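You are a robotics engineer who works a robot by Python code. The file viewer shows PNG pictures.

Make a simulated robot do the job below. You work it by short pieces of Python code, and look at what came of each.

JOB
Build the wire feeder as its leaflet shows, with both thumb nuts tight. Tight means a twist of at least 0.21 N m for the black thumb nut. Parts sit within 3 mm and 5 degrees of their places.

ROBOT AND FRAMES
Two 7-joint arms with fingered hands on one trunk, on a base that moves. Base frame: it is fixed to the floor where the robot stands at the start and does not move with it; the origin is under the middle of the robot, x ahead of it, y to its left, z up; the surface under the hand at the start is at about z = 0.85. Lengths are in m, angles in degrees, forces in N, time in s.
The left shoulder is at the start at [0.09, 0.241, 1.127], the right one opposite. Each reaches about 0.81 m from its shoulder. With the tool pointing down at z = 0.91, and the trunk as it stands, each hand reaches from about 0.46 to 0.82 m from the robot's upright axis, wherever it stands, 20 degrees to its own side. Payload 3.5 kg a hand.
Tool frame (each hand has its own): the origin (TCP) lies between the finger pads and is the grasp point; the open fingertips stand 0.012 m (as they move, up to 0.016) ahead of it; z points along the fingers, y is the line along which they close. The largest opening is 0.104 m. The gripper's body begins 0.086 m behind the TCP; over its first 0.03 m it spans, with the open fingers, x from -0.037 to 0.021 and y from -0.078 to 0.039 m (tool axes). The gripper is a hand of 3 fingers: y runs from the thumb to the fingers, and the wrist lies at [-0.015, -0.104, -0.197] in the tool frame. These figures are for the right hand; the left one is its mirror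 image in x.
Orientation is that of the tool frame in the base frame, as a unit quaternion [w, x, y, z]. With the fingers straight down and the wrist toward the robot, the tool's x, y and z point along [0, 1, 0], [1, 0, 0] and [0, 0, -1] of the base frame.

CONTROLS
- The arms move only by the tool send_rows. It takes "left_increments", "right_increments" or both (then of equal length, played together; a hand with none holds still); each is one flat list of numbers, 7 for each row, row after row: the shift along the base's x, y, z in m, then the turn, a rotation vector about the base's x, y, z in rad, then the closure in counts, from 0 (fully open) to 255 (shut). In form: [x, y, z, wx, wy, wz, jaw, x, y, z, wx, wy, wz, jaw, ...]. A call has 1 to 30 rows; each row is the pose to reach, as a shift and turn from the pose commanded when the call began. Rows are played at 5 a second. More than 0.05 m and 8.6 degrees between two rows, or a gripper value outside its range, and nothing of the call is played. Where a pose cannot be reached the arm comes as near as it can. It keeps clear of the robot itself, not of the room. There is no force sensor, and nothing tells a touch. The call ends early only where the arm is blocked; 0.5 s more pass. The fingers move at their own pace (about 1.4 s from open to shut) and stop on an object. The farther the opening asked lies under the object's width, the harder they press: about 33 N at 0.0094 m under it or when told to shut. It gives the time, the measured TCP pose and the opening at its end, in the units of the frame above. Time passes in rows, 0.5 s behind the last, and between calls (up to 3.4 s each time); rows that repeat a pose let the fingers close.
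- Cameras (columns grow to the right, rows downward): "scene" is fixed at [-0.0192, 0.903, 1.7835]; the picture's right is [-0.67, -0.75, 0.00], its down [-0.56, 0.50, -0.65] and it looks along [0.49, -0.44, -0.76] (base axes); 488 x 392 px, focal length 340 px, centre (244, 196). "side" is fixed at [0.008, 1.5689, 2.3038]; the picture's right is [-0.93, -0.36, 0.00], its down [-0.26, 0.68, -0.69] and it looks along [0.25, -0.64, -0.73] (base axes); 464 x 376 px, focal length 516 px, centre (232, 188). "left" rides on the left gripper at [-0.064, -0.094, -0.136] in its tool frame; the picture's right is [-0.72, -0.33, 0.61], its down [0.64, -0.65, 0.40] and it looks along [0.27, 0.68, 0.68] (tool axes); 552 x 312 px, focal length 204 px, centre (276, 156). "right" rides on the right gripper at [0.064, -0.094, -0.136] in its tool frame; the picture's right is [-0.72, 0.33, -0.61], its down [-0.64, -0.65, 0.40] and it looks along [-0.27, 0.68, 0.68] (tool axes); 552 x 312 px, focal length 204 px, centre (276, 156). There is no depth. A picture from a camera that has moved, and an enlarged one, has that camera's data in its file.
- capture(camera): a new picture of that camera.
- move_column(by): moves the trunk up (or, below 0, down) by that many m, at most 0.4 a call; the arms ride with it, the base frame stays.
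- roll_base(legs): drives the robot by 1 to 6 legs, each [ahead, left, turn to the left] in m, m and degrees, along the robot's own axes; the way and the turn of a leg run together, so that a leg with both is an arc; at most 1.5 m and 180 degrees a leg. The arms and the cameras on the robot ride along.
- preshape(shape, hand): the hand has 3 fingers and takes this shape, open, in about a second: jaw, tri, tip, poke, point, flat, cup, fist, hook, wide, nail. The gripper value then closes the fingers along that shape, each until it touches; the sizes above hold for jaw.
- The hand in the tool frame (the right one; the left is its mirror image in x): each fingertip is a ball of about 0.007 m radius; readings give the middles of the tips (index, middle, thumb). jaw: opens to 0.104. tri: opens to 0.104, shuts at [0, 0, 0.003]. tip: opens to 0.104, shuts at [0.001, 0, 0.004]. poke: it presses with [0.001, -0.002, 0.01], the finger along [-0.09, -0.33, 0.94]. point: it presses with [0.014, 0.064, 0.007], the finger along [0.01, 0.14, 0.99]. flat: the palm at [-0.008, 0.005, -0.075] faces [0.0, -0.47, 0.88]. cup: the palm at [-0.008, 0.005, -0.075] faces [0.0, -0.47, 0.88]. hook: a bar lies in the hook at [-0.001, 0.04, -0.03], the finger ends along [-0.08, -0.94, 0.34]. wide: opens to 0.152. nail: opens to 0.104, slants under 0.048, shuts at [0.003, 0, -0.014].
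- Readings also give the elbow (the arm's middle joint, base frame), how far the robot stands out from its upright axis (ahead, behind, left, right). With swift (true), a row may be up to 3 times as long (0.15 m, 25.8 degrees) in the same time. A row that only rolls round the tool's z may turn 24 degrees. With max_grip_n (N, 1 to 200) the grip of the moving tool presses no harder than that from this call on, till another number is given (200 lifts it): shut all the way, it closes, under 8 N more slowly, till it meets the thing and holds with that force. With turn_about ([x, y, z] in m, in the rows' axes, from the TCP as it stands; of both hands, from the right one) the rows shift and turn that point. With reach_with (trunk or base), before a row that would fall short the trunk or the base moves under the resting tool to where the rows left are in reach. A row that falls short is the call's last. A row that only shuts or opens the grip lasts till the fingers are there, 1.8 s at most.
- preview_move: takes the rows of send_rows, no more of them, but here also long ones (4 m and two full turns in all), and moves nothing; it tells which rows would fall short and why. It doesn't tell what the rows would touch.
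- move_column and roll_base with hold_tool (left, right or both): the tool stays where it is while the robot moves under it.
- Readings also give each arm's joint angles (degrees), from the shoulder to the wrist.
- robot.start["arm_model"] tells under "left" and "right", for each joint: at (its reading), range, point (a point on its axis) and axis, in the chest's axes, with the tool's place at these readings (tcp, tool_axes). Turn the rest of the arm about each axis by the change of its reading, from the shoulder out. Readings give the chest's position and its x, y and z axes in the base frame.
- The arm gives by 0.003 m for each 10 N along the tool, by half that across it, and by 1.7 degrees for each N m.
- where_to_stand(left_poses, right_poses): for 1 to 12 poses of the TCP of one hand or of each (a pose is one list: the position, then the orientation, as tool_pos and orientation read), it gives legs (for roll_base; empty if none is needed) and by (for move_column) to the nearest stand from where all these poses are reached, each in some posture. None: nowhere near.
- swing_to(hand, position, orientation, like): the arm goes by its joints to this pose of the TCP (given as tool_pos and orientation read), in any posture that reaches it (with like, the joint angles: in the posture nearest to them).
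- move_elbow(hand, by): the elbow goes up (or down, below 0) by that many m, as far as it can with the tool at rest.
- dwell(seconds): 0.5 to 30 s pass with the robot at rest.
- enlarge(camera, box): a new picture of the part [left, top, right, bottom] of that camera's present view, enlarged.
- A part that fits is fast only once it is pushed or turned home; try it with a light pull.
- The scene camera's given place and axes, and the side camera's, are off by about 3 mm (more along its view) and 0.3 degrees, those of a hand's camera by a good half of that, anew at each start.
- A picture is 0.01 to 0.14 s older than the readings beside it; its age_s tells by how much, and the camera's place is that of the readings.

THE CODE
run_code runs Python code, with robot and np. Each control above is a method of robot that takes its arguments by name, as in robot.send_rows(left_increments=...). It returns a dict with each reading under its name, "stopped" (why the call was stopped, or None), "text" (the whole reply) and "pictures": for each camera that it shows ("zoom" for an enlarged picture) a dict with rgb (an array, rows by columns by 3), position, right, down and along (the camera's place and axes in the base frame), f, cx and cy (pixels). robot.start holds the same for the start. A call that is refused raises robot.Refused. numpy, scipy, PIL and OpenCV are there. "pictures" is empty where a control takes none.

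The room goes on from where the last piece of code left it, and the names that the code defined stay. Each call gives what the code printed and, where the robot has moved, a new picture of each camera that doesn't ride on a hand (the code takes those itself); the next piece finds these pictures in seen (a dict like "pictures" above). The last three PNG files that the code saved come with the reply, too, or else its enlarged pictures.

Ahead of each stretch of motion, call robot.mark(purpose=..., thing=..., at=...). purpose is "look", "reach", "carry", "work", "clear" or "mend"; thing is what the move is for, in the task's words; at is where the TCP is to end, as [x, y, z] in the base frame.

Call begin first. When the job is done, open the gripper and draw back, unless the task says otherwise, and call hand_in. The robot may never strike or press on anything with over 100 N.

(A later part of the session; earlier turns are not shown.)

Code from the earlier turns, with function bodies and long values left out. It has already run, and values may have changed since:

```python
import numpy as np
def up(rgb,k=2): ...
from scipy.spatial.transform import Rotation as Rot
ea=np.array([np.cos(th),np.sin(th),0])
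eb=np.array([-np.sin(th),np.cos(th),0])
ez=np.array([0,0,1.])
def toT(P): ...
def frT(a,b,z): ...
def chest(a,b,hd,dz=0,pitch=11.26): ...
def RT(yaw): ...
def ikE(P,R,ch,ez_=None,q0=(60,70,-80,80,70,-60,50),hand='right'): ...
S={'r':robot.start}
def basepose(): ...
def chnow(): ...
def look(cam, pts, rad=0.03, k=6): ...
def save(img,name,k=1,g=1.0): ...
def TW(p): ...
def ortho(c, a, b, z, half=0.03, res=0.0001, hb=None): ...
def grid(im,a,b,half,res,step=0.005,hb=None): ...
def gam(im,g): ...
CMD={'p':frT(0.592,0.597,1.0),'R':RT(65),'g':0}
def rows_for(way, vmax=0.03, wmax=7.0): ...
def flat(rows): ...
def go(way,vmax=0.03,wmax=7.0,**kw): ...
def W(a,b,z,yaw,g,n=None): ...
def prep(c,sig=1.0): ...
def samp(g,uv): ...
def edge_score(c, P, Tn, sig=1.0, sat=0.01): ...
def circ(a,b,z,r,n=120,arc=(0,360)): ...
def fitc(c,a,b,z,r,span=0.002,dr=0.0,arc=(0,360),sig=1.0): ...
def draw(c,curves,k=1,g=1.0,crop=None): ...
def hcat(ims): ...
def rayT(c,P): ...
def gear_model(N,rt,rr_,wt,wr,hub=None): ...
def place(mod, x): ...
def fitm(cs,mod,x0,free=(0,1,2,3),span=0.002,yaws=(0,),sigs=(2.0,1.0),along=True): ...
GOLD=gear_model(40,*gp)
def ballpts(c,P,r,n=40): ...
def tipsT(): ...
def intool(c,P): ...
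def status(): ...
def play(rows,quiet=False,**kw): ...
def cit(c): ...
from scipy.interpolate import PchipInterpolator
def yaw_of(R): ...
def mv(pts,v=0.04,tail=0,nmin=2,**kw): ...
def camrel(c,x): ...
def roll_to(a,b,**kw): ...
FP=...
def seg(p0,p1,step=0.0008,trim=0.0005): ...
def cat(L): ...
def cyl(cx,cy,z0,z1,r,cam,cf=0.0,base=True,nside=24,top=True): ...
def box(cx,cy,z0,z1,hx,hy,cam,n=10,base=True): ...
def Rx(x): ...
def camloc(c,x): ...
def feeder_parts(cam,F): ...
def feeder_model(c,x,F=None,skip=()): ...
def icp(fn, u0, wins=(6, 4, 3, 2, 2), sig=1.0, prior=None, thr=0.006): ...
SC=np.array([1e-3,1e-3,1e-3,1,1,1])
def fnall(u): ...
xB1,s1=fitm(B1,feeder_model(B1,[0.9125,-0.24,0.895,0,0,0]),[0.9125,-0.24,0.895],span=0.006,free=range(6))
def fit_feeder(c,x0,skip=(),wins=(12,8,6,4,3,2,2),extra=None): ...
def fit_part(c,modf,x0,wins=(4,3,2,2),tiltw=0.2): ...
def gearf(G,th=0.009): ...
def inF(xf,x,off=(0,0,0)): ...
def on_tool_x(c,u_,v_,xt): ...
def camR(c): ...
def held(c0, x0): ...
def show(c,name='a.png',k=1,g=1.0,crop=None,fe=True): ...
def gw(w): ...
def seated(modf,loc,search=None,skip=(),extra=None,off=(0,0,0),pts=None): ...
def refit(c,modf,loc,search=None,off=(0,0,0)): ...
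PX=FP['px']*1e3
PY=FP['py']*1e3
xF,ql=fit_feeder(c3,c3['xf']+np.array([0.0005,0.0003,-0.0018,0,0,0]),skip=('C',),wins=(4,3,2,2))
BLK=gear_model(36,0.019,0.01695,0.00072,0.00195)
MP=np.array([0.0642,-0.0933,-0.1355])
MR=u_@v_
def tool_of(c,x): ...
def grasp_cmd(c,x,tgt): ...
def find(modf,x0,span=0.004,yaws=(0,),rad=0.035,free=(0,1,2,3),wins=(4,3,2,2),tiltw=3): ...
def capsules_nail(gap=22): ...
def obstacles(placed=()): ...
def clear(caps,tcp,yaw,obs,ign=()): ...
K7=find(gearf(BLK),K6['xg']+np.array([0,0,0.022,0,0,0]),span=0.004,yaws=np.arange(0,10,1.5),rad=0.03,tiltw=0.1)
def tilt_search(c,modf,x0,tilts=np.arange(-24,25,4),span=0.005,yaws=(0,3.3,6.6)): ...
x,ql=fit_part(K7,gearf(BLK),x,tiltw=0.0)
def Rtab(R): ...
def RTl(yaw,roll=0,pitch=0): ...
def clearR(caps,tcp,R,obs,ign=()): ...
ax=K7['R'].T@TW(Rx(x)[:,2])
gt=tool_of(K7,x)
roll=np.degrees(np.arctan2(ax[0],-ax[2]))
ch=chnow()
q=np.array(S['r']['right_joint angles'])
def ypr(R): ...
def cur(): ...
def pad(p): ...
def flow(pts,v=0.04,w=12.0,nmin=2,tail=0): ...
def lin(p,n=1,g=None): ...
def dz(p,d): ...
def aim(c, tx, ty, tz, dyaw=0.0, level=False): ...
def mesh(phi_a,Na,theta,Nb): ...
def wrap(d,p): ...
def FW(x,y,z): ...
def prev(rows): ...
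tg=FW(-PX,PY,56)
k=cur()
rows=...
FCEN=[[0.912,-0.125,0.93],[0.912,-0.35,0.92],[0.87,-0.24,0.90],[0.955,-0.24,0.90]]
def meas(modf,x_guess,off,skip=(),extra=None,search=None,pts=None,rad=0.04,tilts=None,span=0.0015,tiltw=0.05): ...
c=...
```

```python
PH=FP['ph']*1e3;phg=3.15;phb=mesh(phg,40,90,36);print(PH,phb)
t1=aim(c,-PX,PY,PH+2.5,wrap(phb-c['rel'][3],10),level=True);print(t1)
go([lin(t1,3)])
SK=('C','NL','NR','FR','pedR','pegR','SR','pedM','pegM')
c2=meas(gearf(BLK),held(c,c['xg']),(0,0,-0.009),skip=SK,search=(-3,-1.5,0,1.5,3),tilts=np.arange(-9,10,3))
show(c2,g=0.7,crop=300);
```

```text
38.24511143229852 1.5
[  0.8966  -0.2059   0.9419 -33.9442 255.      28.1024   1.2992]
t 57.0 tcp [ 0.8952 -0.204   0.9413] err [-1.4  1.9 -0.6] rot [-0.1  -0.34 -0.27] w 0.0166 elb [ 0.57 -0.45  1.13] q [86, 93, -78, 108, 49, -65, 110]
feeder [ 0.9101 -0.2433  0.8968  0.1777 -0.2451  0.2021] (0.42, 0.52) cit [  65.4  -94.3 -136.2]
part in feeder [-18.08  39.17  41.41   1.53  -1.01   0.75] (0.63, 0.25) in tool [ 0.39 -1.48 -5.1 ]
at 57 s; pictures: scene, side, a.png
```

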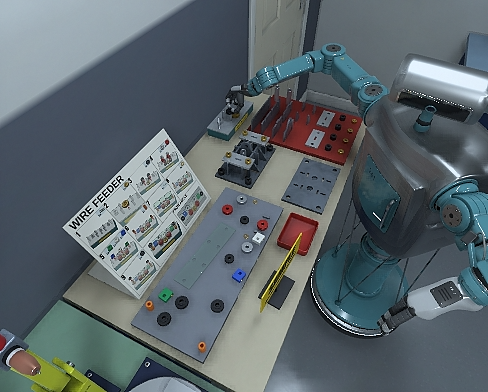

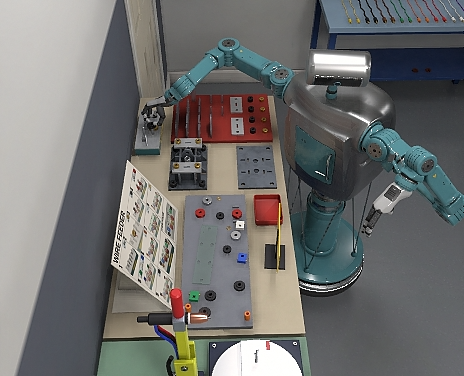

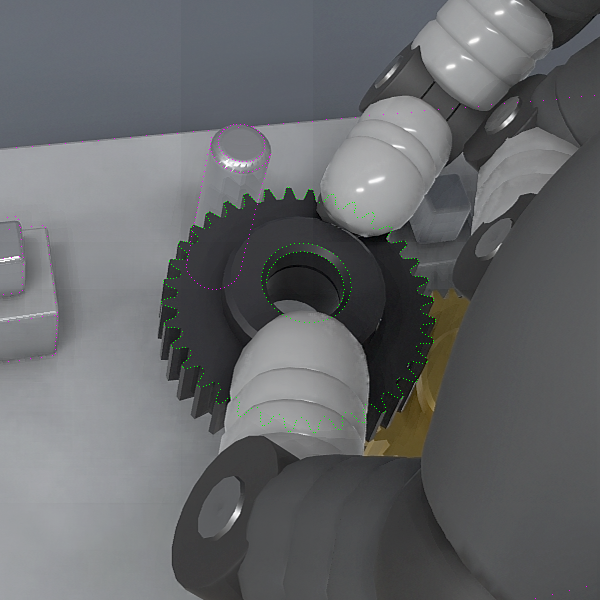

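```python
gt=tool_of(c2,c2['xg'])
for h in (3,5,8,12,20):
    R=RTl(-34,28.5);tcp=np.array([-PX,PY,h+9])-Rtab(R)@gt
    print(h,[clearR(capsules_nail(g_),tcp,R,obstacles(),('NL',)) for g_ in (18,25)],[clearR(capsules_nail(g_),tcp,R,obstacles()) for g_ in (18,25)])
t1=aim(c2,-PX,PY,PH+0.5,0,level=True);t2=aim(c2,-PX,PY,18,0,level=True)
go([lin(t1,1),lin(t2,5)])
c3=meas(gearf(BLK),held(c2,c2['xg']),(0,0,-0.009),skip=SK,search=(-3,-1.5,0,1.5,3),tilts=np.arange(-9,10,3))
cg=dict(c3);refit(cg,gearf(GOLD),(-PX,0,9,3.15),search=np.arange(-3,4,1.5),off=(0,0,-0.009))
show(c3,g=0.7,crop=300);
```

```text
3 [(1.5, 'pegM'), (-0.2, 'pegM')] [(1.5, 'pegM'), (-0.2, 'pegM')]
5 [(3.1, 'pegM'), (1.5, 'pegM')] [(1.8, 'NL'), (1.5, 'pegM')]
8 [(5.6, 'pegM'), (3.9, 'pegM')] [(1.8, 'NL'), (3.9, 'pegM')]
12 [(8.9, 'pegM'), (7.1, 'pegM')] [(1.8, 'NL'), (5.2, 'NL')]
20 [(14.5, 'FL'), (13.3, 'FL')] [(1.9, 'NL'), (5.3, 'NL')]
t 58.6 tcp [ 0.8966 -0.2042  0.9201] err [0.4 2.8 1.6] rot [-0.18 -0.18 -0.31] w 0.0166 elb [ 0.57 -0.44  1.13] q [84, 93, -81, 108, 46, -60, 114]
Traceback (most recent call last):
  File "code49", line 7, in meas
    xf,qf=fit_feeder(c,xf,skip=skip,wins=(8,6,4,3,2,2),extra=extra)
          ~~~~~~~~~~^^^^^^^^^^^^^^^^^^^^^^^^^^^^^^^^^^^^^^^^^^^^^^^
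  File "code35", line 10, in fit_feeder
    v,ql=icp(fn,np.zeros(6),wins,prior=lambda v:np.r_[v[:3]*0.05,v[3:]*0.3]);return x0+v*SC,ql
         ~~~^^^^^^^^^^^^^^^^^^^^^^^^^^^^^^^^^^^^^^^^^^^^^^^^^^^^^^^^^^^^^^^^
  File "code34", line 20, in icp
    s=least_squares(res,u,loss='cauchy',f_scale=max(0.5,w/3),diff_step=None,max_nfev=8);u=s.x
  File "code34", line 17, in res
    o=[((proj(c,TW(P))-q_)*n).sum(1)*wt for (c,P,T),(q_,n,wt) in zip(fn(v),tg)]
         ~~~~~~~~~~~~~^~~
ValueError: operands could not be broadcast together with shapes (660,2) (648,2)
at 59 s; pictures: scene, side, 408_zoom.png, 409_zoom.png, 410_zoom.png
```

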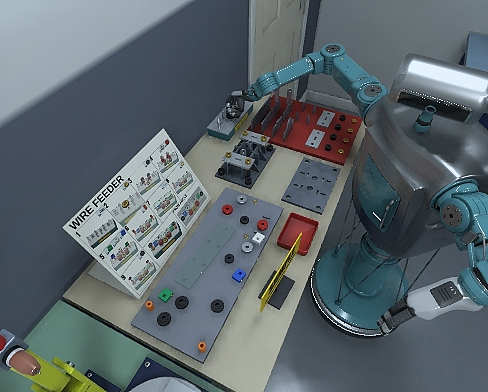

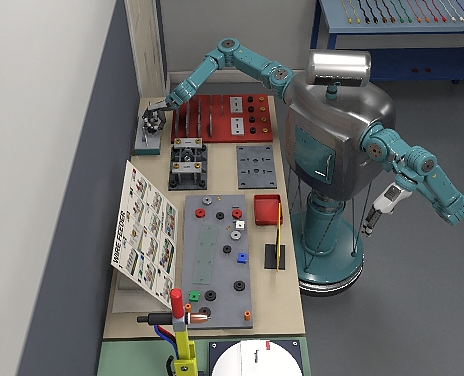

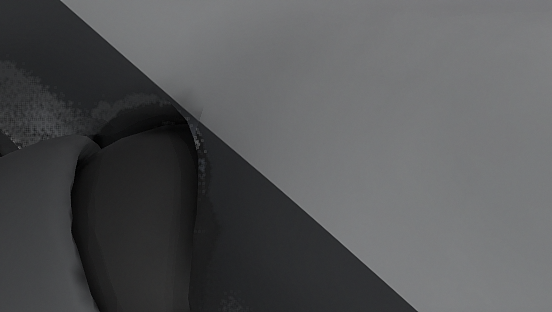

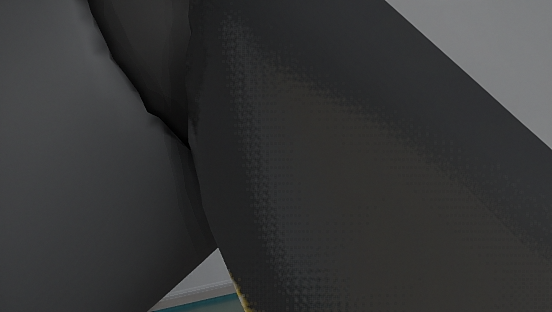

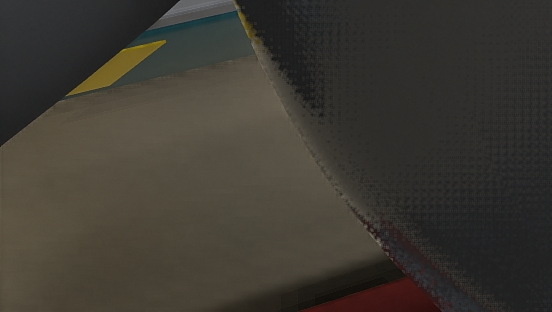

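```python
def fit_feeder(c,x0,skip=(),wins=(12,8,6,4,3,2,2),extra=None):
    x0=np.array(x0,float);m=feeder_model(c,x0,skip=skip)
    if extra: m=cat([m]+[e(camloc(c,x0)) for e in extra])
    v,ql=icp(lambda v:[(c,*place(m,x0+v*SC))],np.zeros(6),wins,prior=lambda v:np.r_[v[:3]*0.05,v[3:]*0.3]);return x0+v*SC,ql
def fit_part(c,modf,x0,wins=(4,3,2,2),tiltw=0.2):
    x0=np.array(list(x0)+[0]*(6-len(x0)),float);m=modf(camloc(c,x0)) if callable(modf) else modf
    v,ql=icp(lambda v:[(c,*place(m,x0+v*SC))],np.zeros(6),wins,prior=lambda v:np.r_[v[:4]*0.05,(x0[4:]+v[4:])*tiltw]);return x0+v*SC,ql
save(np.zeros((8,8,3),np.uint8),'a.png')
c3=meas(gearf(BLK),held(c2,c2['xg']),(0,0,-0.009),skip=SK,search=(-3,-1.5,0,1.5,3),tilts=np.arange(-9,10,3))
show(c3,g=0.7,crop=300);
```

```text
feeder [ 0.9113 -0.2428  0.895   0.2565 -0.1111 -0.0756] (0.44, 0.51) cit [  62.9  -94.5 -133.9]
part in feeder [-18.11  37.94  18.71   1.49  -1.13   0.79] (0.58, 0.25) in tool [ 0.28 -1.44 -4.99]
at 59 s; pictures: a.png
```

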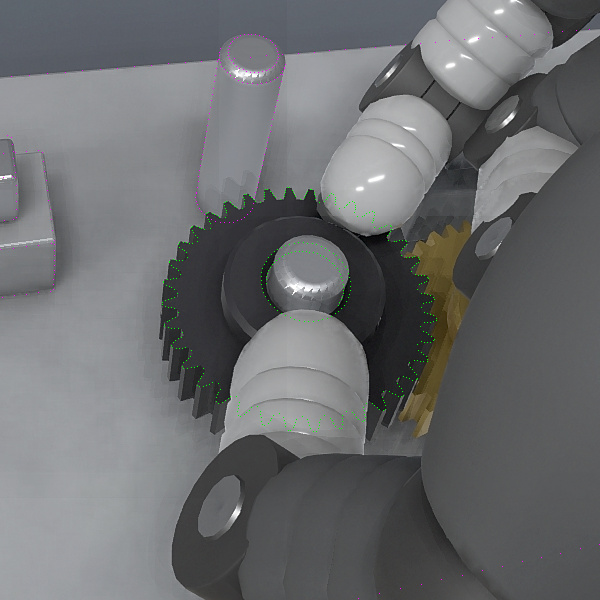

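```python
k=cur();t2=dz(k,-(c3['rel'][2]-4.5)/1000)
go([lin(t2,4)])
c4=meas(gearf(BLK),held(c3,c3['xg']),(0,0,-0.009),skip=SK,search=(-3,-1.5,0,1.5,3),tilts=np.arange(-9,10,3))
show(c4,g=0.7,crop=300);
```

```text
t 59.7 tcp [ 0.8953 -0.2044  0.905 ] err [-0.9  2.6  0.7] rot [-0.18 -0.18 -0.31] w 0.0166 elb [ 0.57 -0.45  1.12] q [82, 92, -82, 108, 44, -59, 116]
feeder [ 0.9111 -0.2428  0.8963  0.1231 -0.2009 -0.0505] (0.41, 0.52) cit [  65.   -93.9 -135. ]
part in feeder [-18.53  37.94   4.25   1.76  -2.26   1.48] (0.53, 0.25) in tool [ 0.18 -1.51 -5.04]
at 60 s; pictures: scene, side, a.png
```

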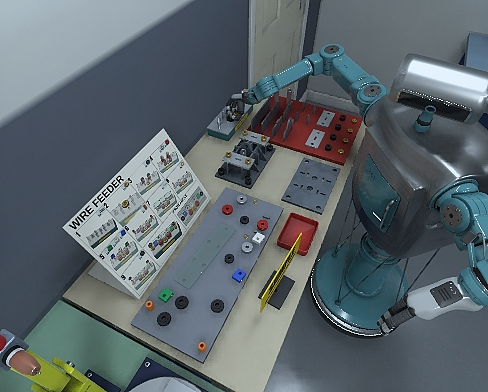

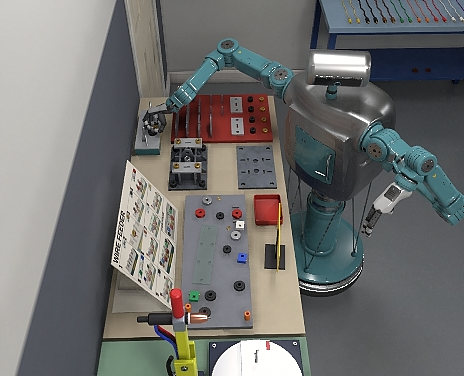

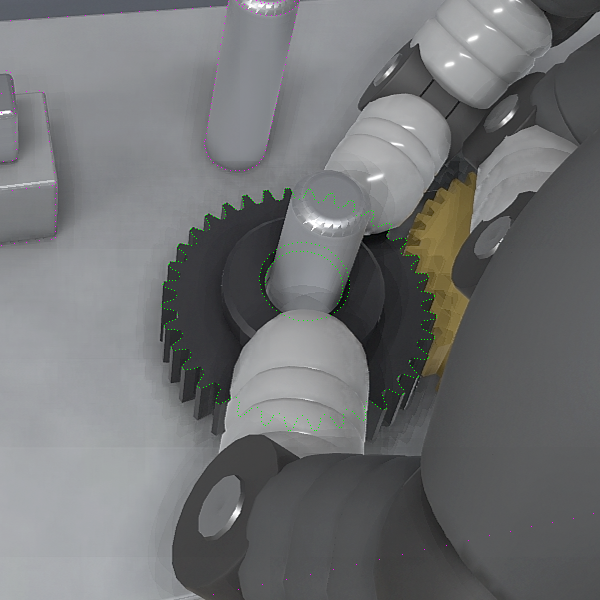

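```python
k=cur();g25=gw(0.026)
go([lin(k,1,g25)])
robot.mark(purpose='clear',thing='black gear',at=frT(0.88,-0.19,1.0).tolist())
mv([(k[0],k[1],k[2]+0.04,k[3],g25,k[5],k[6]),(k[0]-0.004,k[1]+0.004,0.98,-20,g25,16),(0.885,-0.195,1.0,5,g25,6)],v=0.025)
c5=seated(gearf(BLK),(-PX,PY,9,1.5),search=np.arange(-4.5,5,1.5),skip=('C',),off=(0,0,-0.009))
cg=dict(c5);refit(cg,gearf(GOLD),(-PX,0,9,3.15),search=np.arange(-4.5,4,1.5),off=(0,0,-0.009))
show(c5,g=0.7,crop=300);
```

```text
t 60.9 tcp [ 0.8959 -0.2042  0.905 ] err [-0.3  2.8  0.7] rot [-0.33 -0.26 -0.09] w 0.026 elb [ 0.57 -0.45  1.12] q [82, 92, -82, 108, 44, -59, 116]
t 63.6 tcp [ 0.885  -0.1923  0.9996] err [ 0.   2.7 -0.4] rot [-0.04 -0.29  0.11] w 0.0255 elb [ 0.59 -0.43  1.13] q [91, 88, -66, 98, 68, -73, 48]
feeder [ 0.9132 -0.2439  0.8962  0.2505 -0.1094 -0.1008] (0.36, 0.48)
part in feeder [-17.49  37.98  -1.53   0.24   0.16  -0.  ] (0.49, 0.25)
part in feeder [-18.94   2.29   1.52  -1.53   3.46  -1.69] (0.1, 0.55)
at 64 s; pictures: scene, side, a.png
```

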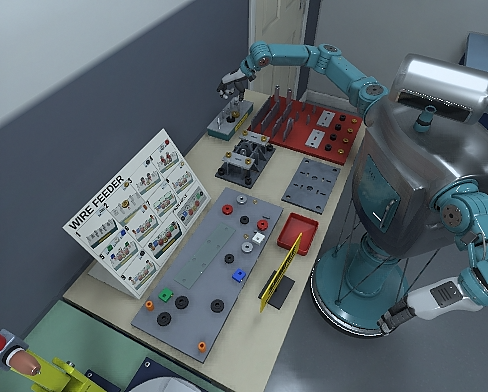

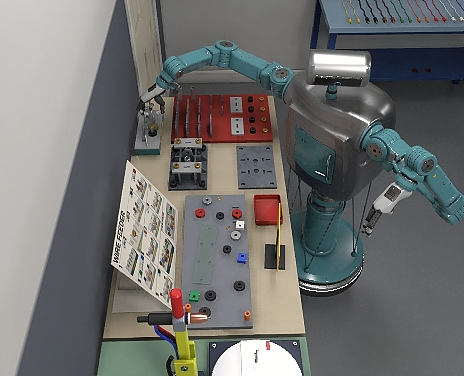

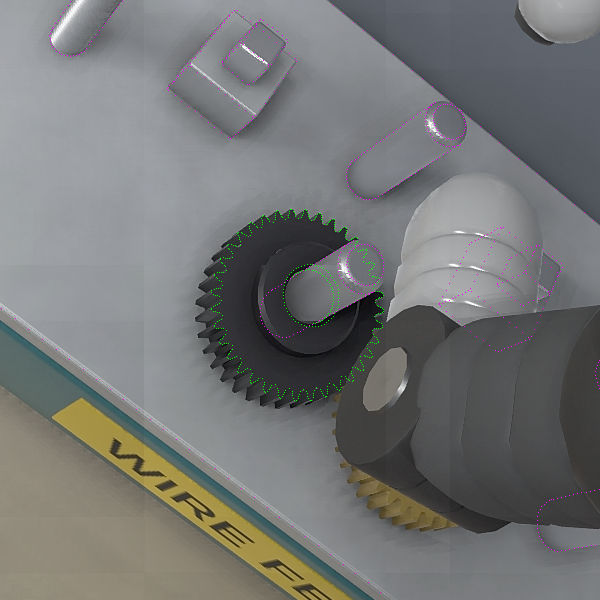

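```python
PHASE={'gold':3.15,'NL':0.24}
robot.mark(purpose='reach',thing='black gear',at=frT(0.56,0.528,0.858).tolist())
g46=gw(0.047)
play(prev(flow([(0.80,-0.12,1.012,25,g25),(0.64,0.08,1.01,62,g46),(0.575,0.29,0.975,88,g46)],v=0.045)))
H1=look('scene',[FW(0,0,10)],0.06);xs_,ql=fit_feeder(H1,xB1+np.array([0,0,0,0,0,0]),wins=(12,8,6,4,3,2)) if False else (None,None)
for nm,mod,lx,ly,per in [('gold',GOLD,-PX,0,9),('NL',BLK,-PX,PY,10)]:
    x,s=fitm(H1,mod,np.r_[FW(lx,ly,9),0],span=0.008,yaws=np.arange(0,per,1.0),free=(0,1,3),sigs=(1.0,0.8));print(nm,x,s)
save(H1,'b.png',2,0.7)
roll_to(0.14,0.09)
play(prev(flow([(0.56,0.526,0.925,95,g46),(0.56,0.526,0.895,95,g46)],v=0.03,tail=1)));print(S['r']['right_fingertips'])
K1=find(gearf(BLK),[0.559,0.527,0.875],span=0.005,yaws=np.arange(0,10,1.5),rad=0.04)
show(K1,g=0.6,fe=False);
```

```text
t 67.4 tcp [0.5763 0.2918 0.9742] err [ 1.3  1.8 -0.8] rot [ 0.09 -0.14  0.11] w 0.046 elb [ 0.63 -0.08  1.11] q [96, 17, -75, 84, 73, -68, 19]
gold [ 0.8975 -0.2494  0.9034  3.3956  0.      0.    ] 0.7594062542147365
NL [ 0.8981 -0.2113  0.9032 -0.1318  0.      0.    ] 0.5946948538889122
base [ 0.141  0.095 39.5  ] dh -0.4 cmd [  0.5735   0.4828   0.9742  87.6414 139.7596   0.       0.    ] {}
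t 71.4 tcp [0.5638 0.5282 0.8957] err [3.8 2.2 0.7] rot [ 0.04 -0.47  0.03] w 0.046 elb [0.6  0.15 1.07] q [89, 8, -77, 70, 71, -59, 5]
[[0.001, 0.0312, -0.0147], [-0.0075, -0.0034, -0.0468], [0.0008, -0.0307, -0.0147]]
part [ 0.5598  0.5258  0.8769  6.2236 -0.2515 -0.1211] 1.91 (0.79, 0.25) in tool [ 4.1 -1.3 18.8] cit [  64.2  -94.  -135.6]
at 71 s; pictures: scene, side, b.png, a.png
```

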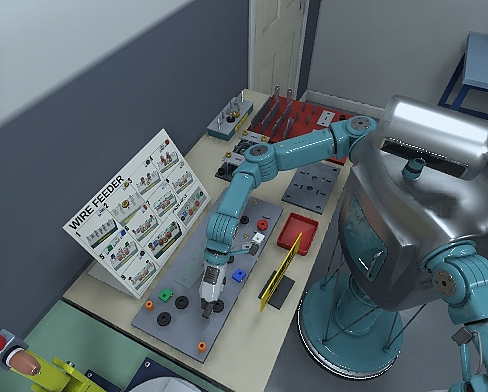

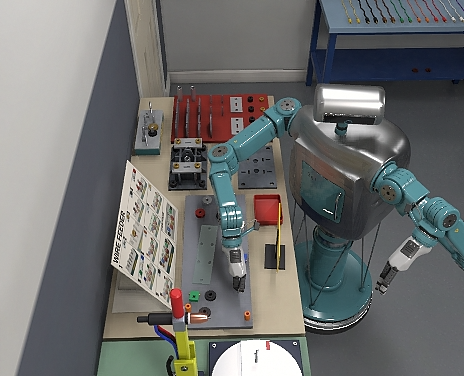

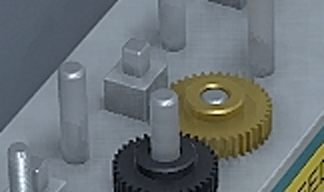

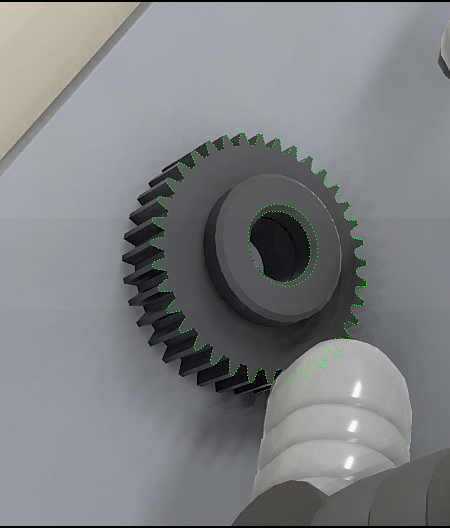

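```python
GT=(1.2,-0.5,-17.3)
t=grasp_cmd(K1,K1['xg'],GT);print(t)
mv([dz(t,0.02),t],v=0.015)
K2=find(gearf(BLK),K1['xg'],span=0.002,yaws=np.arange(0,10,1.5),rad=0.035)
d=tool_of(K2,K2['xg'])-GT
if K2['ql'][0]>0.3 and abs(d[0])<1.5:
    r=go([lin(t,1,255)],max_grip_n=5);print(r['right_fingertips'])
    K3=find(gearf(BLK),K2['xg'],span=0.003,yaws=np.arange(0,10,1.5),rad=0.035,tiltw=0.2)
    save(hcat([gam(K2['rgb'],0.6),gam(K3['rgb'],0.6)]),'a.png')
else: show(K2,g=0.6,fe=False)
```

```text
[  0.5571   0.525    0.8589  95.     139.7596]
t 72.8 tcp [0.5589 0.527  0.8595] err [1.8 2.  0.6] rot [ 0.06 -0.36  0.14] w 0.046 elb [0.6  0.14 1.05] q [86, 8, -80, 70, 70, -55, 5]
part [ 0.5601  0.5259  0.8753  6.2006 -0.0442 -0.1102] 1.7 (0.83, 0.25) in tool [ -0.2  -0.5 -16.5] cit [  63.2  -94.1 -134.7]
t 74.3 tcp [0.5589 0.5268 0.8595] err [1.8 1.8 0.6] rot [ 0.04 -0.47  0.14] w 0.0293 elb [0.6  0.14 1.05] q [86, 8, -80, 70, 70, -56, 5]
[[0.0017, 0.0215, -0.0141], [-0.0088, -0.0033, -0.0524], [0.0022, -0.0244, -0.0152]]
part [ 0.5596  0.5244  0.8754  8.3435 -0.037  -0.0198] 1.51 (0.7, 0.25) in tool [  0.6  -1.8 -16.6] cit [  62.9  -93.9 -134.9]
at 74 s; pictures: scene, side, a.png
```

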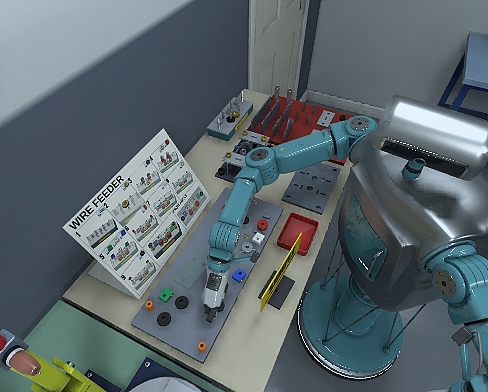

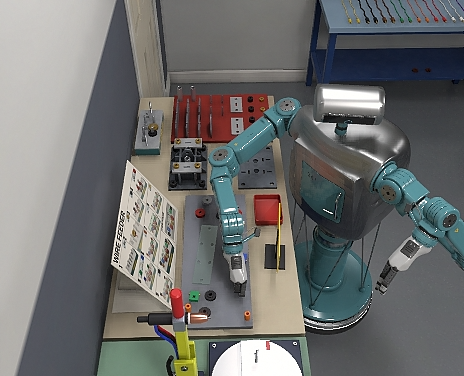

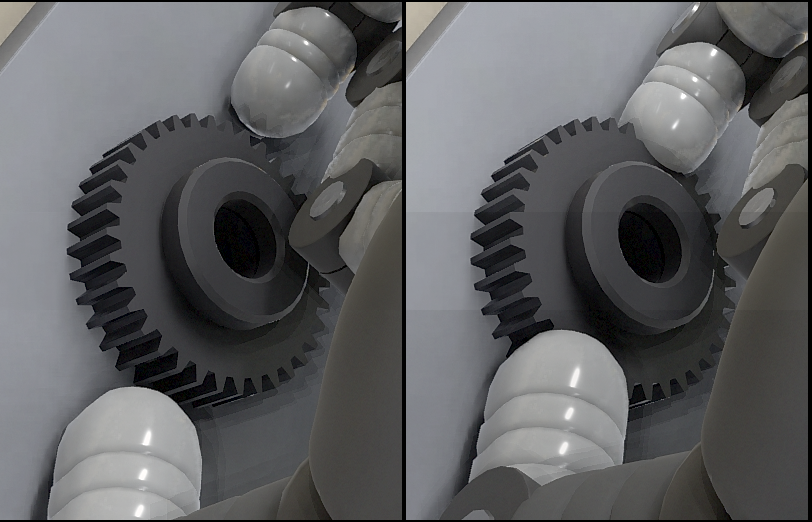

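```python
robot.mark(purpose='carry',thing='black gear',at=FW(-PX,-PY,0).tolist())
k=cur()
go([lin(dz(k,0.032),4)])
K4=find(gearf(BLK),K3['xg']+np.array([0,0,0.031,0,0,0]),span=0.003,yaws=np.arange(-3,4,1.5),rad=0.035,tiltw=0.05)
print('mid DIP before',on_tool_x(K3,762-406,200,-0.002))
H1=look('scene',[toT(K4['tcp'])+np.array([0,0,0.02])],0.05);H2=look('side',[toT(K4['tcp'])+np.array([0,0,0.02])],0.05)
save(hcat([draw(K4,[place(BLK,K4['xg'])[0]],1,0.6),up(H1['rgb'],2),up(H2['rgb'],2)]),'a.png')
```

```text
t 75.7 tcp [0.5589 0.5255 0.8919] err [1.8 0.5 1. ] rot [ 0.04 -0.47  0.14] w 0.0283 elb [0.61 0.14 1.07] q [89, 9, -78, 72, 71, -59, 6]
part [ 0.5578  0.5237  0.9065  7.8335  0.3319 -0.3541] 1.69 (0.75, 0.25) in tool [  0.4  -2.1 -15.9] cit [  64.8  -92.9 -134.1]
mid DIP before [ -2.   -2.1 -39.4]
at 76 s; pictures: scene, side, a.png
```

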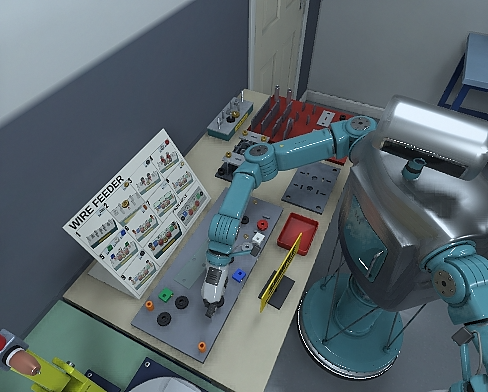

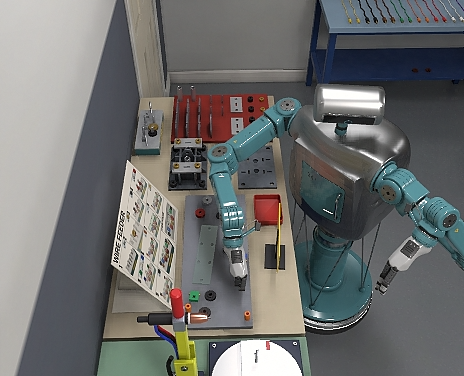

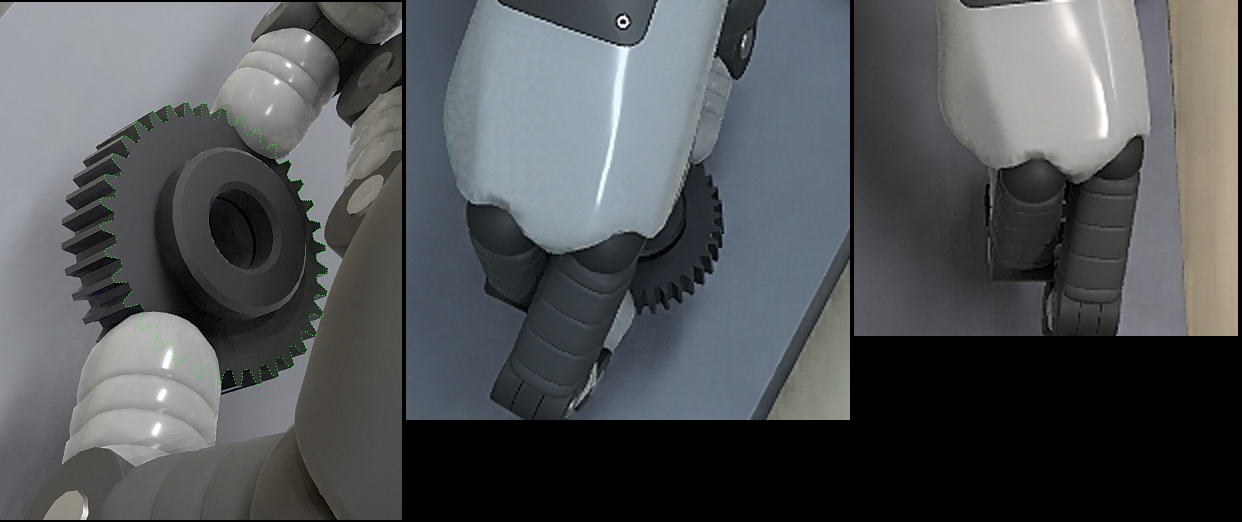

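```python
q=np.array(S['r']['right_joint angles'])
for b_r in (0.095,0.14,0.19):
    ch=chest(0.141,b_r,39.5)
    for nm,P,yw in [('NR',(0.894,-0.283,0.897),-35),('FL',(0.931,-0.206,0.897),-42),('FR',(0.931,-0.283,0.897),-42),('gear2',(0.653,0.563,0.859),70),('gear4',(0.671,0.623,0.859),65)]:
        qq,e,el=ikE(frT(*P),RT(yw),ch,1.09,q0=(85,95,-85,80,60,-60,50) if P[1]<0 else q);print(b_r,nm,round(e,3),np.round(qq).astype(int),el)
gt=tool_of(K4,K4['xg'])
def caps_rim(gap):
    cp=capsules_nail(gap);m=[np.array([-9,-3.3,-53.]),np.array([-9.5,-2,-39.4]),np.array([-11,25,-36.])]
    return cp[:5]+[(m[0],m[1],7.5),(m[1],m[2],8)]
for nm,px_,py_,pl in [('NR',-PX,-PY,('gNL',)),('FL',PX,PY,('gNL','gNR')),('FR',PX,-PY,('gNL','gNR','gFL'))]:
  for rl_ in (0,10):
    for h in (5,7):
        o=[]
        for yaw in (-48,-42,-36,-30):
            R=RTl(yaw,rl_);tcp=np.array([px_,py_,h+9])-Rtab(R)@gt
            o.append((yaw,)+min(clearR(caps_rim(g_),tcp,R,obstacles(pl),(nm,)) for g_ in (32,41))+(clearR(caps_rim(32),tcp,R,[ob for ob in obstacles() if ob[0]==nm])[0],))
        print(nm,rl_,h,o)
```

```text
0.095 NR 0.0 [ 130  104 -116   80   53  -69   57] [ 0.5248 -0.2875  1.0937]
0.095 FL 0.0 [ 19  82  -4  75  47 -78  71] [ 0.5799 -0.242   1.0904]
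0.095 FR 0.0 [ 137   94 -129   66   57  -66   63] [ 0.5662 -0.2581  1.1151]
0.095 gear2 0.0 [ 94  -3 -91  39  76 -48  16] [0.5648 0.1898 1.0889]
0.095 gear4 0.031 [ 91 -19 -78  11  68 -41   7] [0.4969 0.2356 1.0864]
0.14 NR 0.0 [ 129  105 -113   72   55  -65   49] [ 0.5201 -0.2453  1.0931]
0.14 FL 0.0 [ 120   92 -114   71   57  -68   69] [ 0.5716 -0.2084  1.1222]
0.14 FR 0.0 [ 141   94 -132   58   60  -62   54] [ 0.5641 -0.2148  1.112 ]
0.14 gear2 0.0 [ 94  10 -92  62  69 -50  29] [0.6108 0.1825 1.0894]
0.14 gear4 0.002 [ 92 -16 -76  11  70 -47   3] [0.5072 0.2758 1.0903]
0.19 NR 0.0 [ 130  105 -113   61   60  -60   38] [ 0.523  -0.1935  1.0933]
0.19 FL 0.0 [ 140   94 -131   63   58  -65   60] [ 0.5645 -0.1644  1.1125]
0.19 FR 0.0 [ 106   91 -105   44   72  -54   43] [ 0.5731 -0.157   1.1227]
0.19 gear2 0.0 [ 94  21 -92  79  64 -52  36] [0.639  0.1819 1.0896]
0.19 gear4 0.0 [ 94   7 -92  55  68 -50  30] [0.6001 0.247  1.0893]
NR 0 5 [(-48, -7.2, 'pegR', -3.1), (-42, -4.4, 'pegR', -3.1), (-36, -0.0, 'pegR', -3.1), (-30, 3.0, 'gold', -3.1)]
NR 0 7 [(-48, -6.0, 'pegR', -2.9), (-42, -3.2, 'pegR', -2.9), (-36, 0.5, 'pegR', -2.9), (-30, 4.0, 'gold', -2.9)]
NR 10 5 [(-48, -8.4, 'pegR', 0.8), (-42, -5.9, 'pegR', 0.8), (-36, -2.2, 'pegR', 0.8), (-30, 2.5, 'pegR', 0.8)]
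NR 10 7 [(-48, -7.1, 'pegR', 0.8), (-42, -4.6, 'pegR', 0.8), (-36, -1.4, 'pegR', 0.8), (-30, 3.0, 'pegR', 0.8)]
FL 0 5 [(-48, 0.3, 'pedL', -3.1), (-42, -0.4, 'gNL', -3.1), (-36, -2.4, 'gNL', -3.1), (-30, -3.7, 'gNL', -3.1)]
FL 0 7 [(-48, 0.9, 'pedL', -2.9), (-42, 0.9, 'gNL', -2.9), (-36, -0.8, 'gNL', -2.9), (-30, -1.8, 'gNL', -2.9)]
FL 10 5 [(-48, 0.7, 'pedL', 0.8), (-42, -0.3, 'gNL', 0.8), (-36, -2.3, 'gNL', 0.8), (-30, -3.5, 'gNL', 0.8)]
FL 10 7 [(-48, 1.3, 'pedL', 0.8), (-42, 1.0, 'gNL', 0.8), (-36, -0.6, 'gNL', 0.8), (-30, -1.5, 'gNL', 0.8)]
FR 0 5 [(-48, -2.4, 'goldhub', -3.1), (-42, -2.5, 'goldhub', -3.1), (-36, -2.4, 'gNR', -3.1), (-30, -3.7, 'gNR', -3.1)]
FR 0 7 [(-48, -0.6, 'goldhub', -2.9), (-42, -0.7, 'goldhub', -2.9), (-36, -0.8, 'gNR', -2.9), (-30, -1.8, 'gNR', -2.9)]
FR 10 5 [(-48, -2.4, 'goldhub', 0.8), (-42, -2.3, 'goldhub', 0.8), (-36, -2.3, 'gNR', 0.8), (-30, -3.5, 'gNR', 0.8)]
FR 10 7 [(-48, -0.6, 'goldhub', 0.8), (-42, -0.5, 'goldhub', 0.8), (-36, -0.6, 'gNR', 0.8), (-30, -1.5, 'gNR', 0.8)]
at 76 s; pictures: none, as the robot has not moved
```

```python
tg=FW(-PX,-PY,PH+12)   # gear bottom 12 mm over the post
zt=tg[2]+0.009+gt[2]/1000
phb=mesh(3.3,40,-90,36);ph_now=K4['xg'][3];dy=wrap(phb-(ph_now-125),10);print(phb,dy)
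yw=-30+dy if dy<3 else -40+dy;print(yw)
k=cur()
rows=flow([(0.575,0.47,0.96,85,255),(0.68,0.12,1.0,35,255),(0.84,-0.19,0.995,-15,255),(tg[0]-0.001,tg[1]-0.002,zt+0.015,yw,255),(tg[0]-0.001,tg[1]-0.002,zt,yw,255)],v=0.045,tail=1);print(len(rows))
play(prev(rows))
SK=('C','NL','NR','pedR','pegR','SR')
c=meas(gearf(BLK),held(K4,K4['xg']),(0,0,-0.009),skip=SK,search=(-3,-1.5,0,1.5,3),tilts=np.arange(-12,13,3))
cg=dict(c);refit(cg,gearf(GOLD),(-PX,0,9,3.15),search=np.arange(-3,4,1.5),off=(0,0,-0.009))
show(c,g=0.7,crop=400);
```

```text
1.3333333333333286 -1.5001427583320037
-31.500142758332004
28
t 81.5 tcp [ 0.8964 -0.2834  0.9381] err [3.  2.  0.2] rot [-0.33 -0.11 -0.14] w 0.0281 elb [ 0.52 -0.29  1.14] q [84, 104, -77, 80, 65, -63, 55]
feeder [ 0.9107 -0.2415  0.8957  0.2014 -0.1213 -0.1842] (0.39, 0.54) cit [  63.3  -95.4 -135. ]
part in feeder [ -17.77  -40.15   48.02 -117.55   -1.65   -1.5 ] (0.67, 0.25) in tool [  0.27  -2.12 -15.41]
part in feeder [-18.45  -0.06  -0.11   3.15   0.05   0.3 ] (0.9, 0.25)
at 82 s; pictures: scene, side, a.png
```

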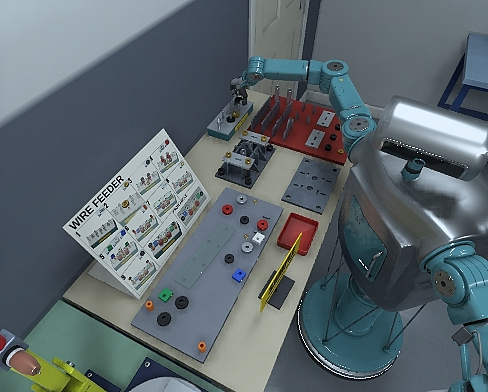

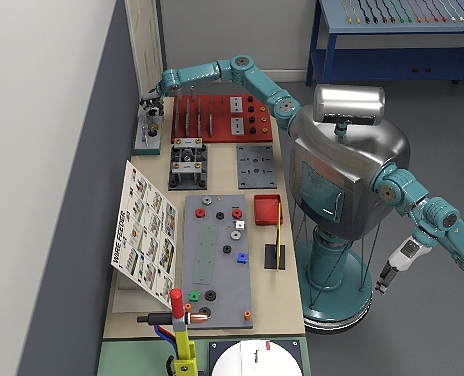

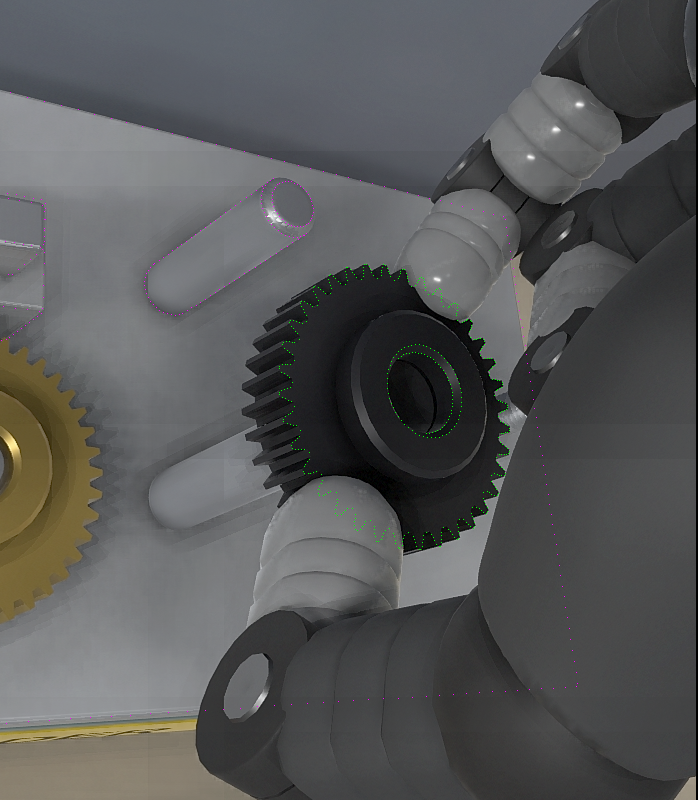

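```python
def align(c,modf,off,tx,ty,tz,phase=None,per=10,tol=0.7,skip=(),tries=2,level=True,search=(-1.5,0,1.5),extra=None,n=2):
    for i in range(tries+1):
        dyw=0 if phase is None else wrap(phase-c['rel'][3],per)
        if i>0 and np.hypot(c['rel'][0]-tx,c['rel'][1]-ty)<tol*1.6 or i==tries: break
        go([lin(aim(c,tx,ty,tz,dyw,level=level),n)])
        c=meas(modf,held(c,c['xg']),off,skip=skip,search=search,extra=extra)
    return c
GOFF=(0,0,-0.009);phb=mesh(3.15,40,-90,36)
c2=align(c,gearf(BLK),GOFF,-PX,-PY,PH+2.5,phase=phb,skip=SK)
if np.hypot(c2['rel'][0]+PX,c2['rel'][1]+PY)<1.2 and c2['qg'][0]>0.4:
    dyw=wrap(phb-c2['rel'][3],10)
    go([lin(aim(c2,-PX,-PY,PH+0.5,dyw,level=True),1),lin(aim(c2,-PX,-PY,22,dyw,level=True),4)])
    c3=meas(gearf(BLK),held(c2,c2['xg']),GOFF,skip=SK,search=(-1.5,0,1.5),tilts=np.arange(-12,13,3));show(c3,g=0.7,crop=300)
else: show(c2,g=0.7,crop=300)
```

```text
t 82.3 tcp [ 0.8947 -0.2827  0.9296] err [ 2.   0.7 -0.9] rot [-0.23 -0.3  -0.02] w 0.0281 elb [ 0.53 -0.28  1.14] q [84, 103, -78, 78, 67, -64, 54]
feeder [ 0.9115 -0.2411  0.8956  0.1973 -0.1785 -0.2444] (0.4, 0.54) cit [  65.6  -94.9 -135.6]
part in feeder [ -18.56  -38.77   40.83 -118.48   -0.03   -0.21] (0.67, 0.25) in tool [  0.28  -2.14 -15.44]
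t 83.8 tcp [ 0.8958 -0.2814  0.9113] err [ 2.8  1.5 -0.4] rot [ 0.14 -0.26 -0.  ] w 0.0281 elb [ 0.53 -0.28  1.14] q [83, 103, -80, 77, 68, -60, 56]
feeder [ 0.9118 -0.241   0.8962  0.1485 -0.0339 -0.1298] (0.35, 0.6) cit [  65.2  -94.5 -136.3]
part in feeder [ -18.18  -38.36   22.05 -118.27   -0.03   -0.05] (0.6, 0.25) in tool [ -0.17  -1.93 -15.24]
at 84 s; pictures: scene, side, a.png
```

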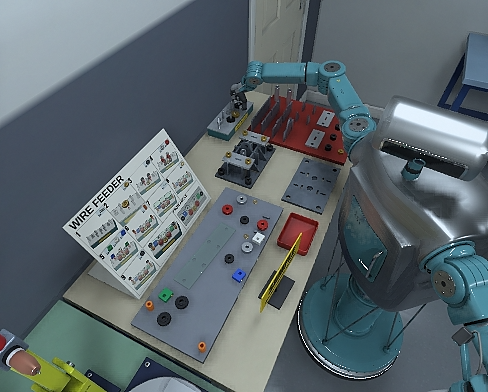

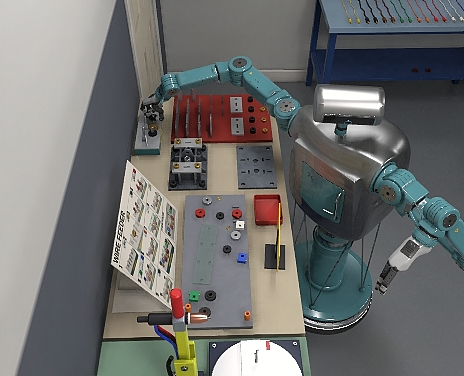

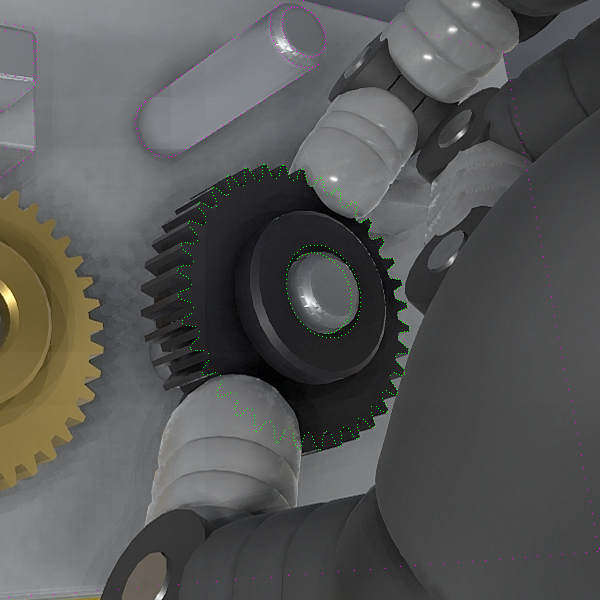

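```python
def pivot(k,droll,pt=(1.5,-1.5,-14.5),dyaw=0):
    k=np.array(k,float);R0=RTl(k[3],k[5],k[6]);R1=RTl(k[3]+dyaw,k[5]+droll,k[6]);pt=np.array(pt)/1000
    k[:3]+=toT(R0@pt-R1@pt);k[5]+=droll;k[3]+=dyaw;return k
k=cur();t1=dz(pivot(k,11),-(c3['rel'][2]-11.5)/1000)
go([lin(dz(pivot(k,7),-0.004),2),lin(t1,2)])
c4=meas(gearf(BLK),held(c2,c2['xg']) if False else (lambda c_:np.r_[FW(-PX,-PY,20.5),c3['xg'][3:]]),GOFF,skip=SK,search=(-1.5,0,1.5),span=0.004)
show(c4,g=0.7,crop=300)
if c4['qg'][0]>0.35 and abs(c4['rel'][2]-11.5)<2:
    dyw=wrap(phb-c4['rel'][3],10);print(dyw)
    t1=pivot(cur(),0,dyaw=dyw)
    go([lin(dz(t1,-0.001),1),lin(dz(t1,-(c4['rel'][2]-5)/1000),2)])
    c5=meas(gearf(BLK),held(c4,c4['xg']),GOFF,skip=SK,search=(-1.5,0,1.5),span=0.003);show(c5,g=0.7,crop=300)
```

```text
t 85.0 tcp [ 0.8964 -0.2797  0.9017] err [1.9 0.8 0.6] rot [-0.22 -0.08  0.01] w 0.0281 elb [ 0.51 -0.29  1.14] q [90, 106, -90, 78, 74, -49, 57]
feeder [ 0.9116 -0.2424  0.8958  0.0634 -0.1621  0.0101] (0.41, 0.52) cit [  64.3  -93.6 -134.7]
part in feeder [ -17.97  -38.25   10.46 -117.74    1.27   -2.64] (0.5, 0.26) in tool [ -0.03  -2.27 -14.73]
-0.757150350017497
t 86.0 tcp [ 0.8964 -0.28    0.8975] err [1.9 0.5 1.8] rot [-0.06 -0.11  0.35] w 0.0281 elb [ 0.51 -0.3   1.14] q [89, 106, -91, 78, 74, -48, 58]
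feeder [ 0.9117 -0.2416  0.8953  0.1081 -0.1339 -0.0335] (0.4, 0.5) cit [  65.4  -94.6 -132. ]
part in feeder [ -18.08  -38.17    4.68 -118.04    0.4    -1.83] (0.47, 0.25) in tool [ -0.21  -1.97 -14.86]
at 86 s; pictures: scene, side, a.png
```

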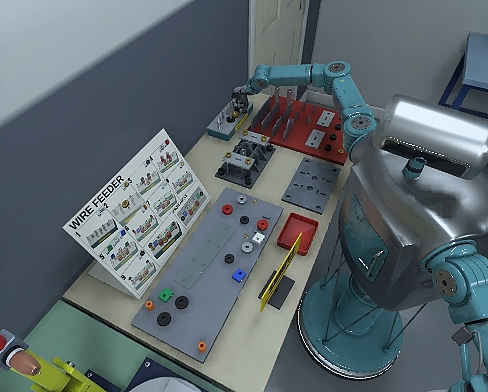

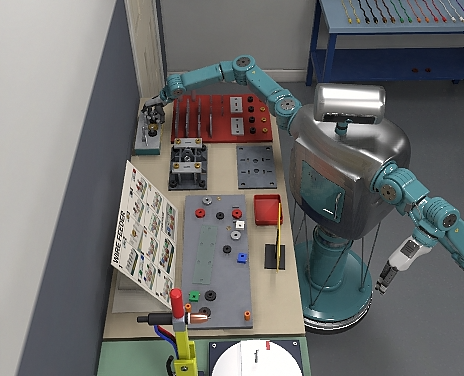

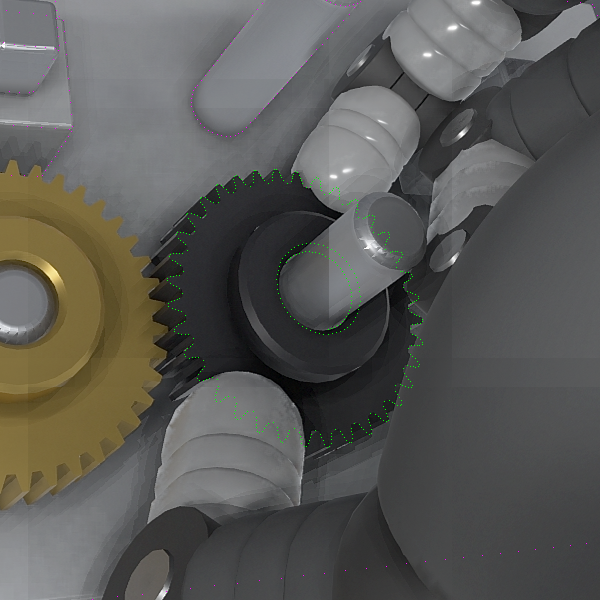

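```python
k=cur();g40=gw(0.040)
go([lin(k,1,g40)])
robot.mark(purpose='clear',thing='black gear',at=frT(0.87,-0.25,1.0).tolist())
mv([(k[0],k[1],k[2]+0.05,k[3],g40,k[5],k[6]),(k[0]-0.008,k[1]+0.006,0.985,-24,g46,5),(0.86,-0.245,1.0,-12,g46,0)],v=0.03)
c6=seated(gearf(BLK),(-PX,-PY,9,1.5),search=np.arange(-4.5,5,1.5),skip=('C',),off=GOFF);PHASE['NR']=c6['rel'][3]
cg=dict(c6);refit(cg,gearf(GOLD),(-PX,0,9,3.15),search=np.arange(-4.5,4,1.5),off=GOFF)
cg=dict(c6);refit(cg,gearf(BLK),(-PX,PY,9,0.2),search=np.arange(-4.5,4,1.5),off=GOFF)
show(c6,'b.png',g=0.7,crop=300)
if abs(c6['rel'][2])<2.5 and c6['rel'][4]**2+c6['rel'][5]**2<4:
    robot.mark(purpose='reach',thing='black gear',at=frT(0.653,0.563,0.858).tolist())
    play(prev(flow([(0.74,0.02,1.01,25,g46),(0.66,0.30,0.99,58,g46),(0.645,0.44,0.96,68,g46)],v=0.045)))
    roll_to(0.14,0.195)
    play(prev(flow([(0.651,0.561,0.925,72,g46),(0.651,0.561,0.895,72,g46)],v=0.03,tail=1)))
    K1=find(gearf(BLK),[0.652,0.562,0.875],span=0.005,yaws=np.arange(0,10,1.5),rad=0.04)
    show(K1,g=0.6,fe=False);
```

```text
t 87.2 tcp [ 0.8964 -0.2795  0.8977] err [1.9 1.1 2. ] rot [-0.28 -0.18  0.34] w 0.0398 elb [ 0.51 -0.3   1.14] q [89, 106, -91, 78, 74, -48, 58]
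t 89.2 tcp [ 0.8623 -0.2418  1.0002] err [2.3 3.2 0.2] rot [-0.2  -0.11  0.31] w 0.0469 elb [ 0.49 -0.3   1.15] q [90, 111, -70, 91, 74, -68, 35]
feeder [ 0.9125 -0.2418  0.8951  0.213  -0.1484 -0.0333] (0.48, 0.48)
part in feeder [-18.26 -38.43  -0.54   4.62  -0.01   0.39] (0.51, 0.25)
part in feeder [-18.37  -0.05  -0.27   3.09  -0.05   0.36] (0.8, 0.25)
part in feeder [-17.96  38.13  -0.61   0.13   0.04   0.33] (0.55, 0.27)
t 93.5 tcp [0.6466 0.4432 0.9602] err [1.6 3.2 0.2] rot [ 0.06 -0.15  0.06] w 0.0469 elb [0.65 0.07 1.1 ] q [94, 26, -74, 90, 62, -72, 35]
base [ 0.141  0.195 39.7  ] dh 0.2 cmd [  0.6465   0.5342   0.9596  67.7708 139.7596   0.       0.    ] {}
t 96.3 tcp [0.6547 0.5646 0.8951] err [3.7 3.6 0.1] rot [ 0.04  0.11 -0.16] w 0.0469 elb [0.64 0.18 1.07] q [88, 22, -76, 81, 60, -63, 27]
part [ 0.6515  0.56    0.8762  2.5672 -0.2704  0.0751] 1.68 (0.73, 0.25) in tool [-0.9 -4.1 18.9] cit [  66.7  -94.5 -135.5]
at 96 s; pictures: scene, side, b.png, a.png
```

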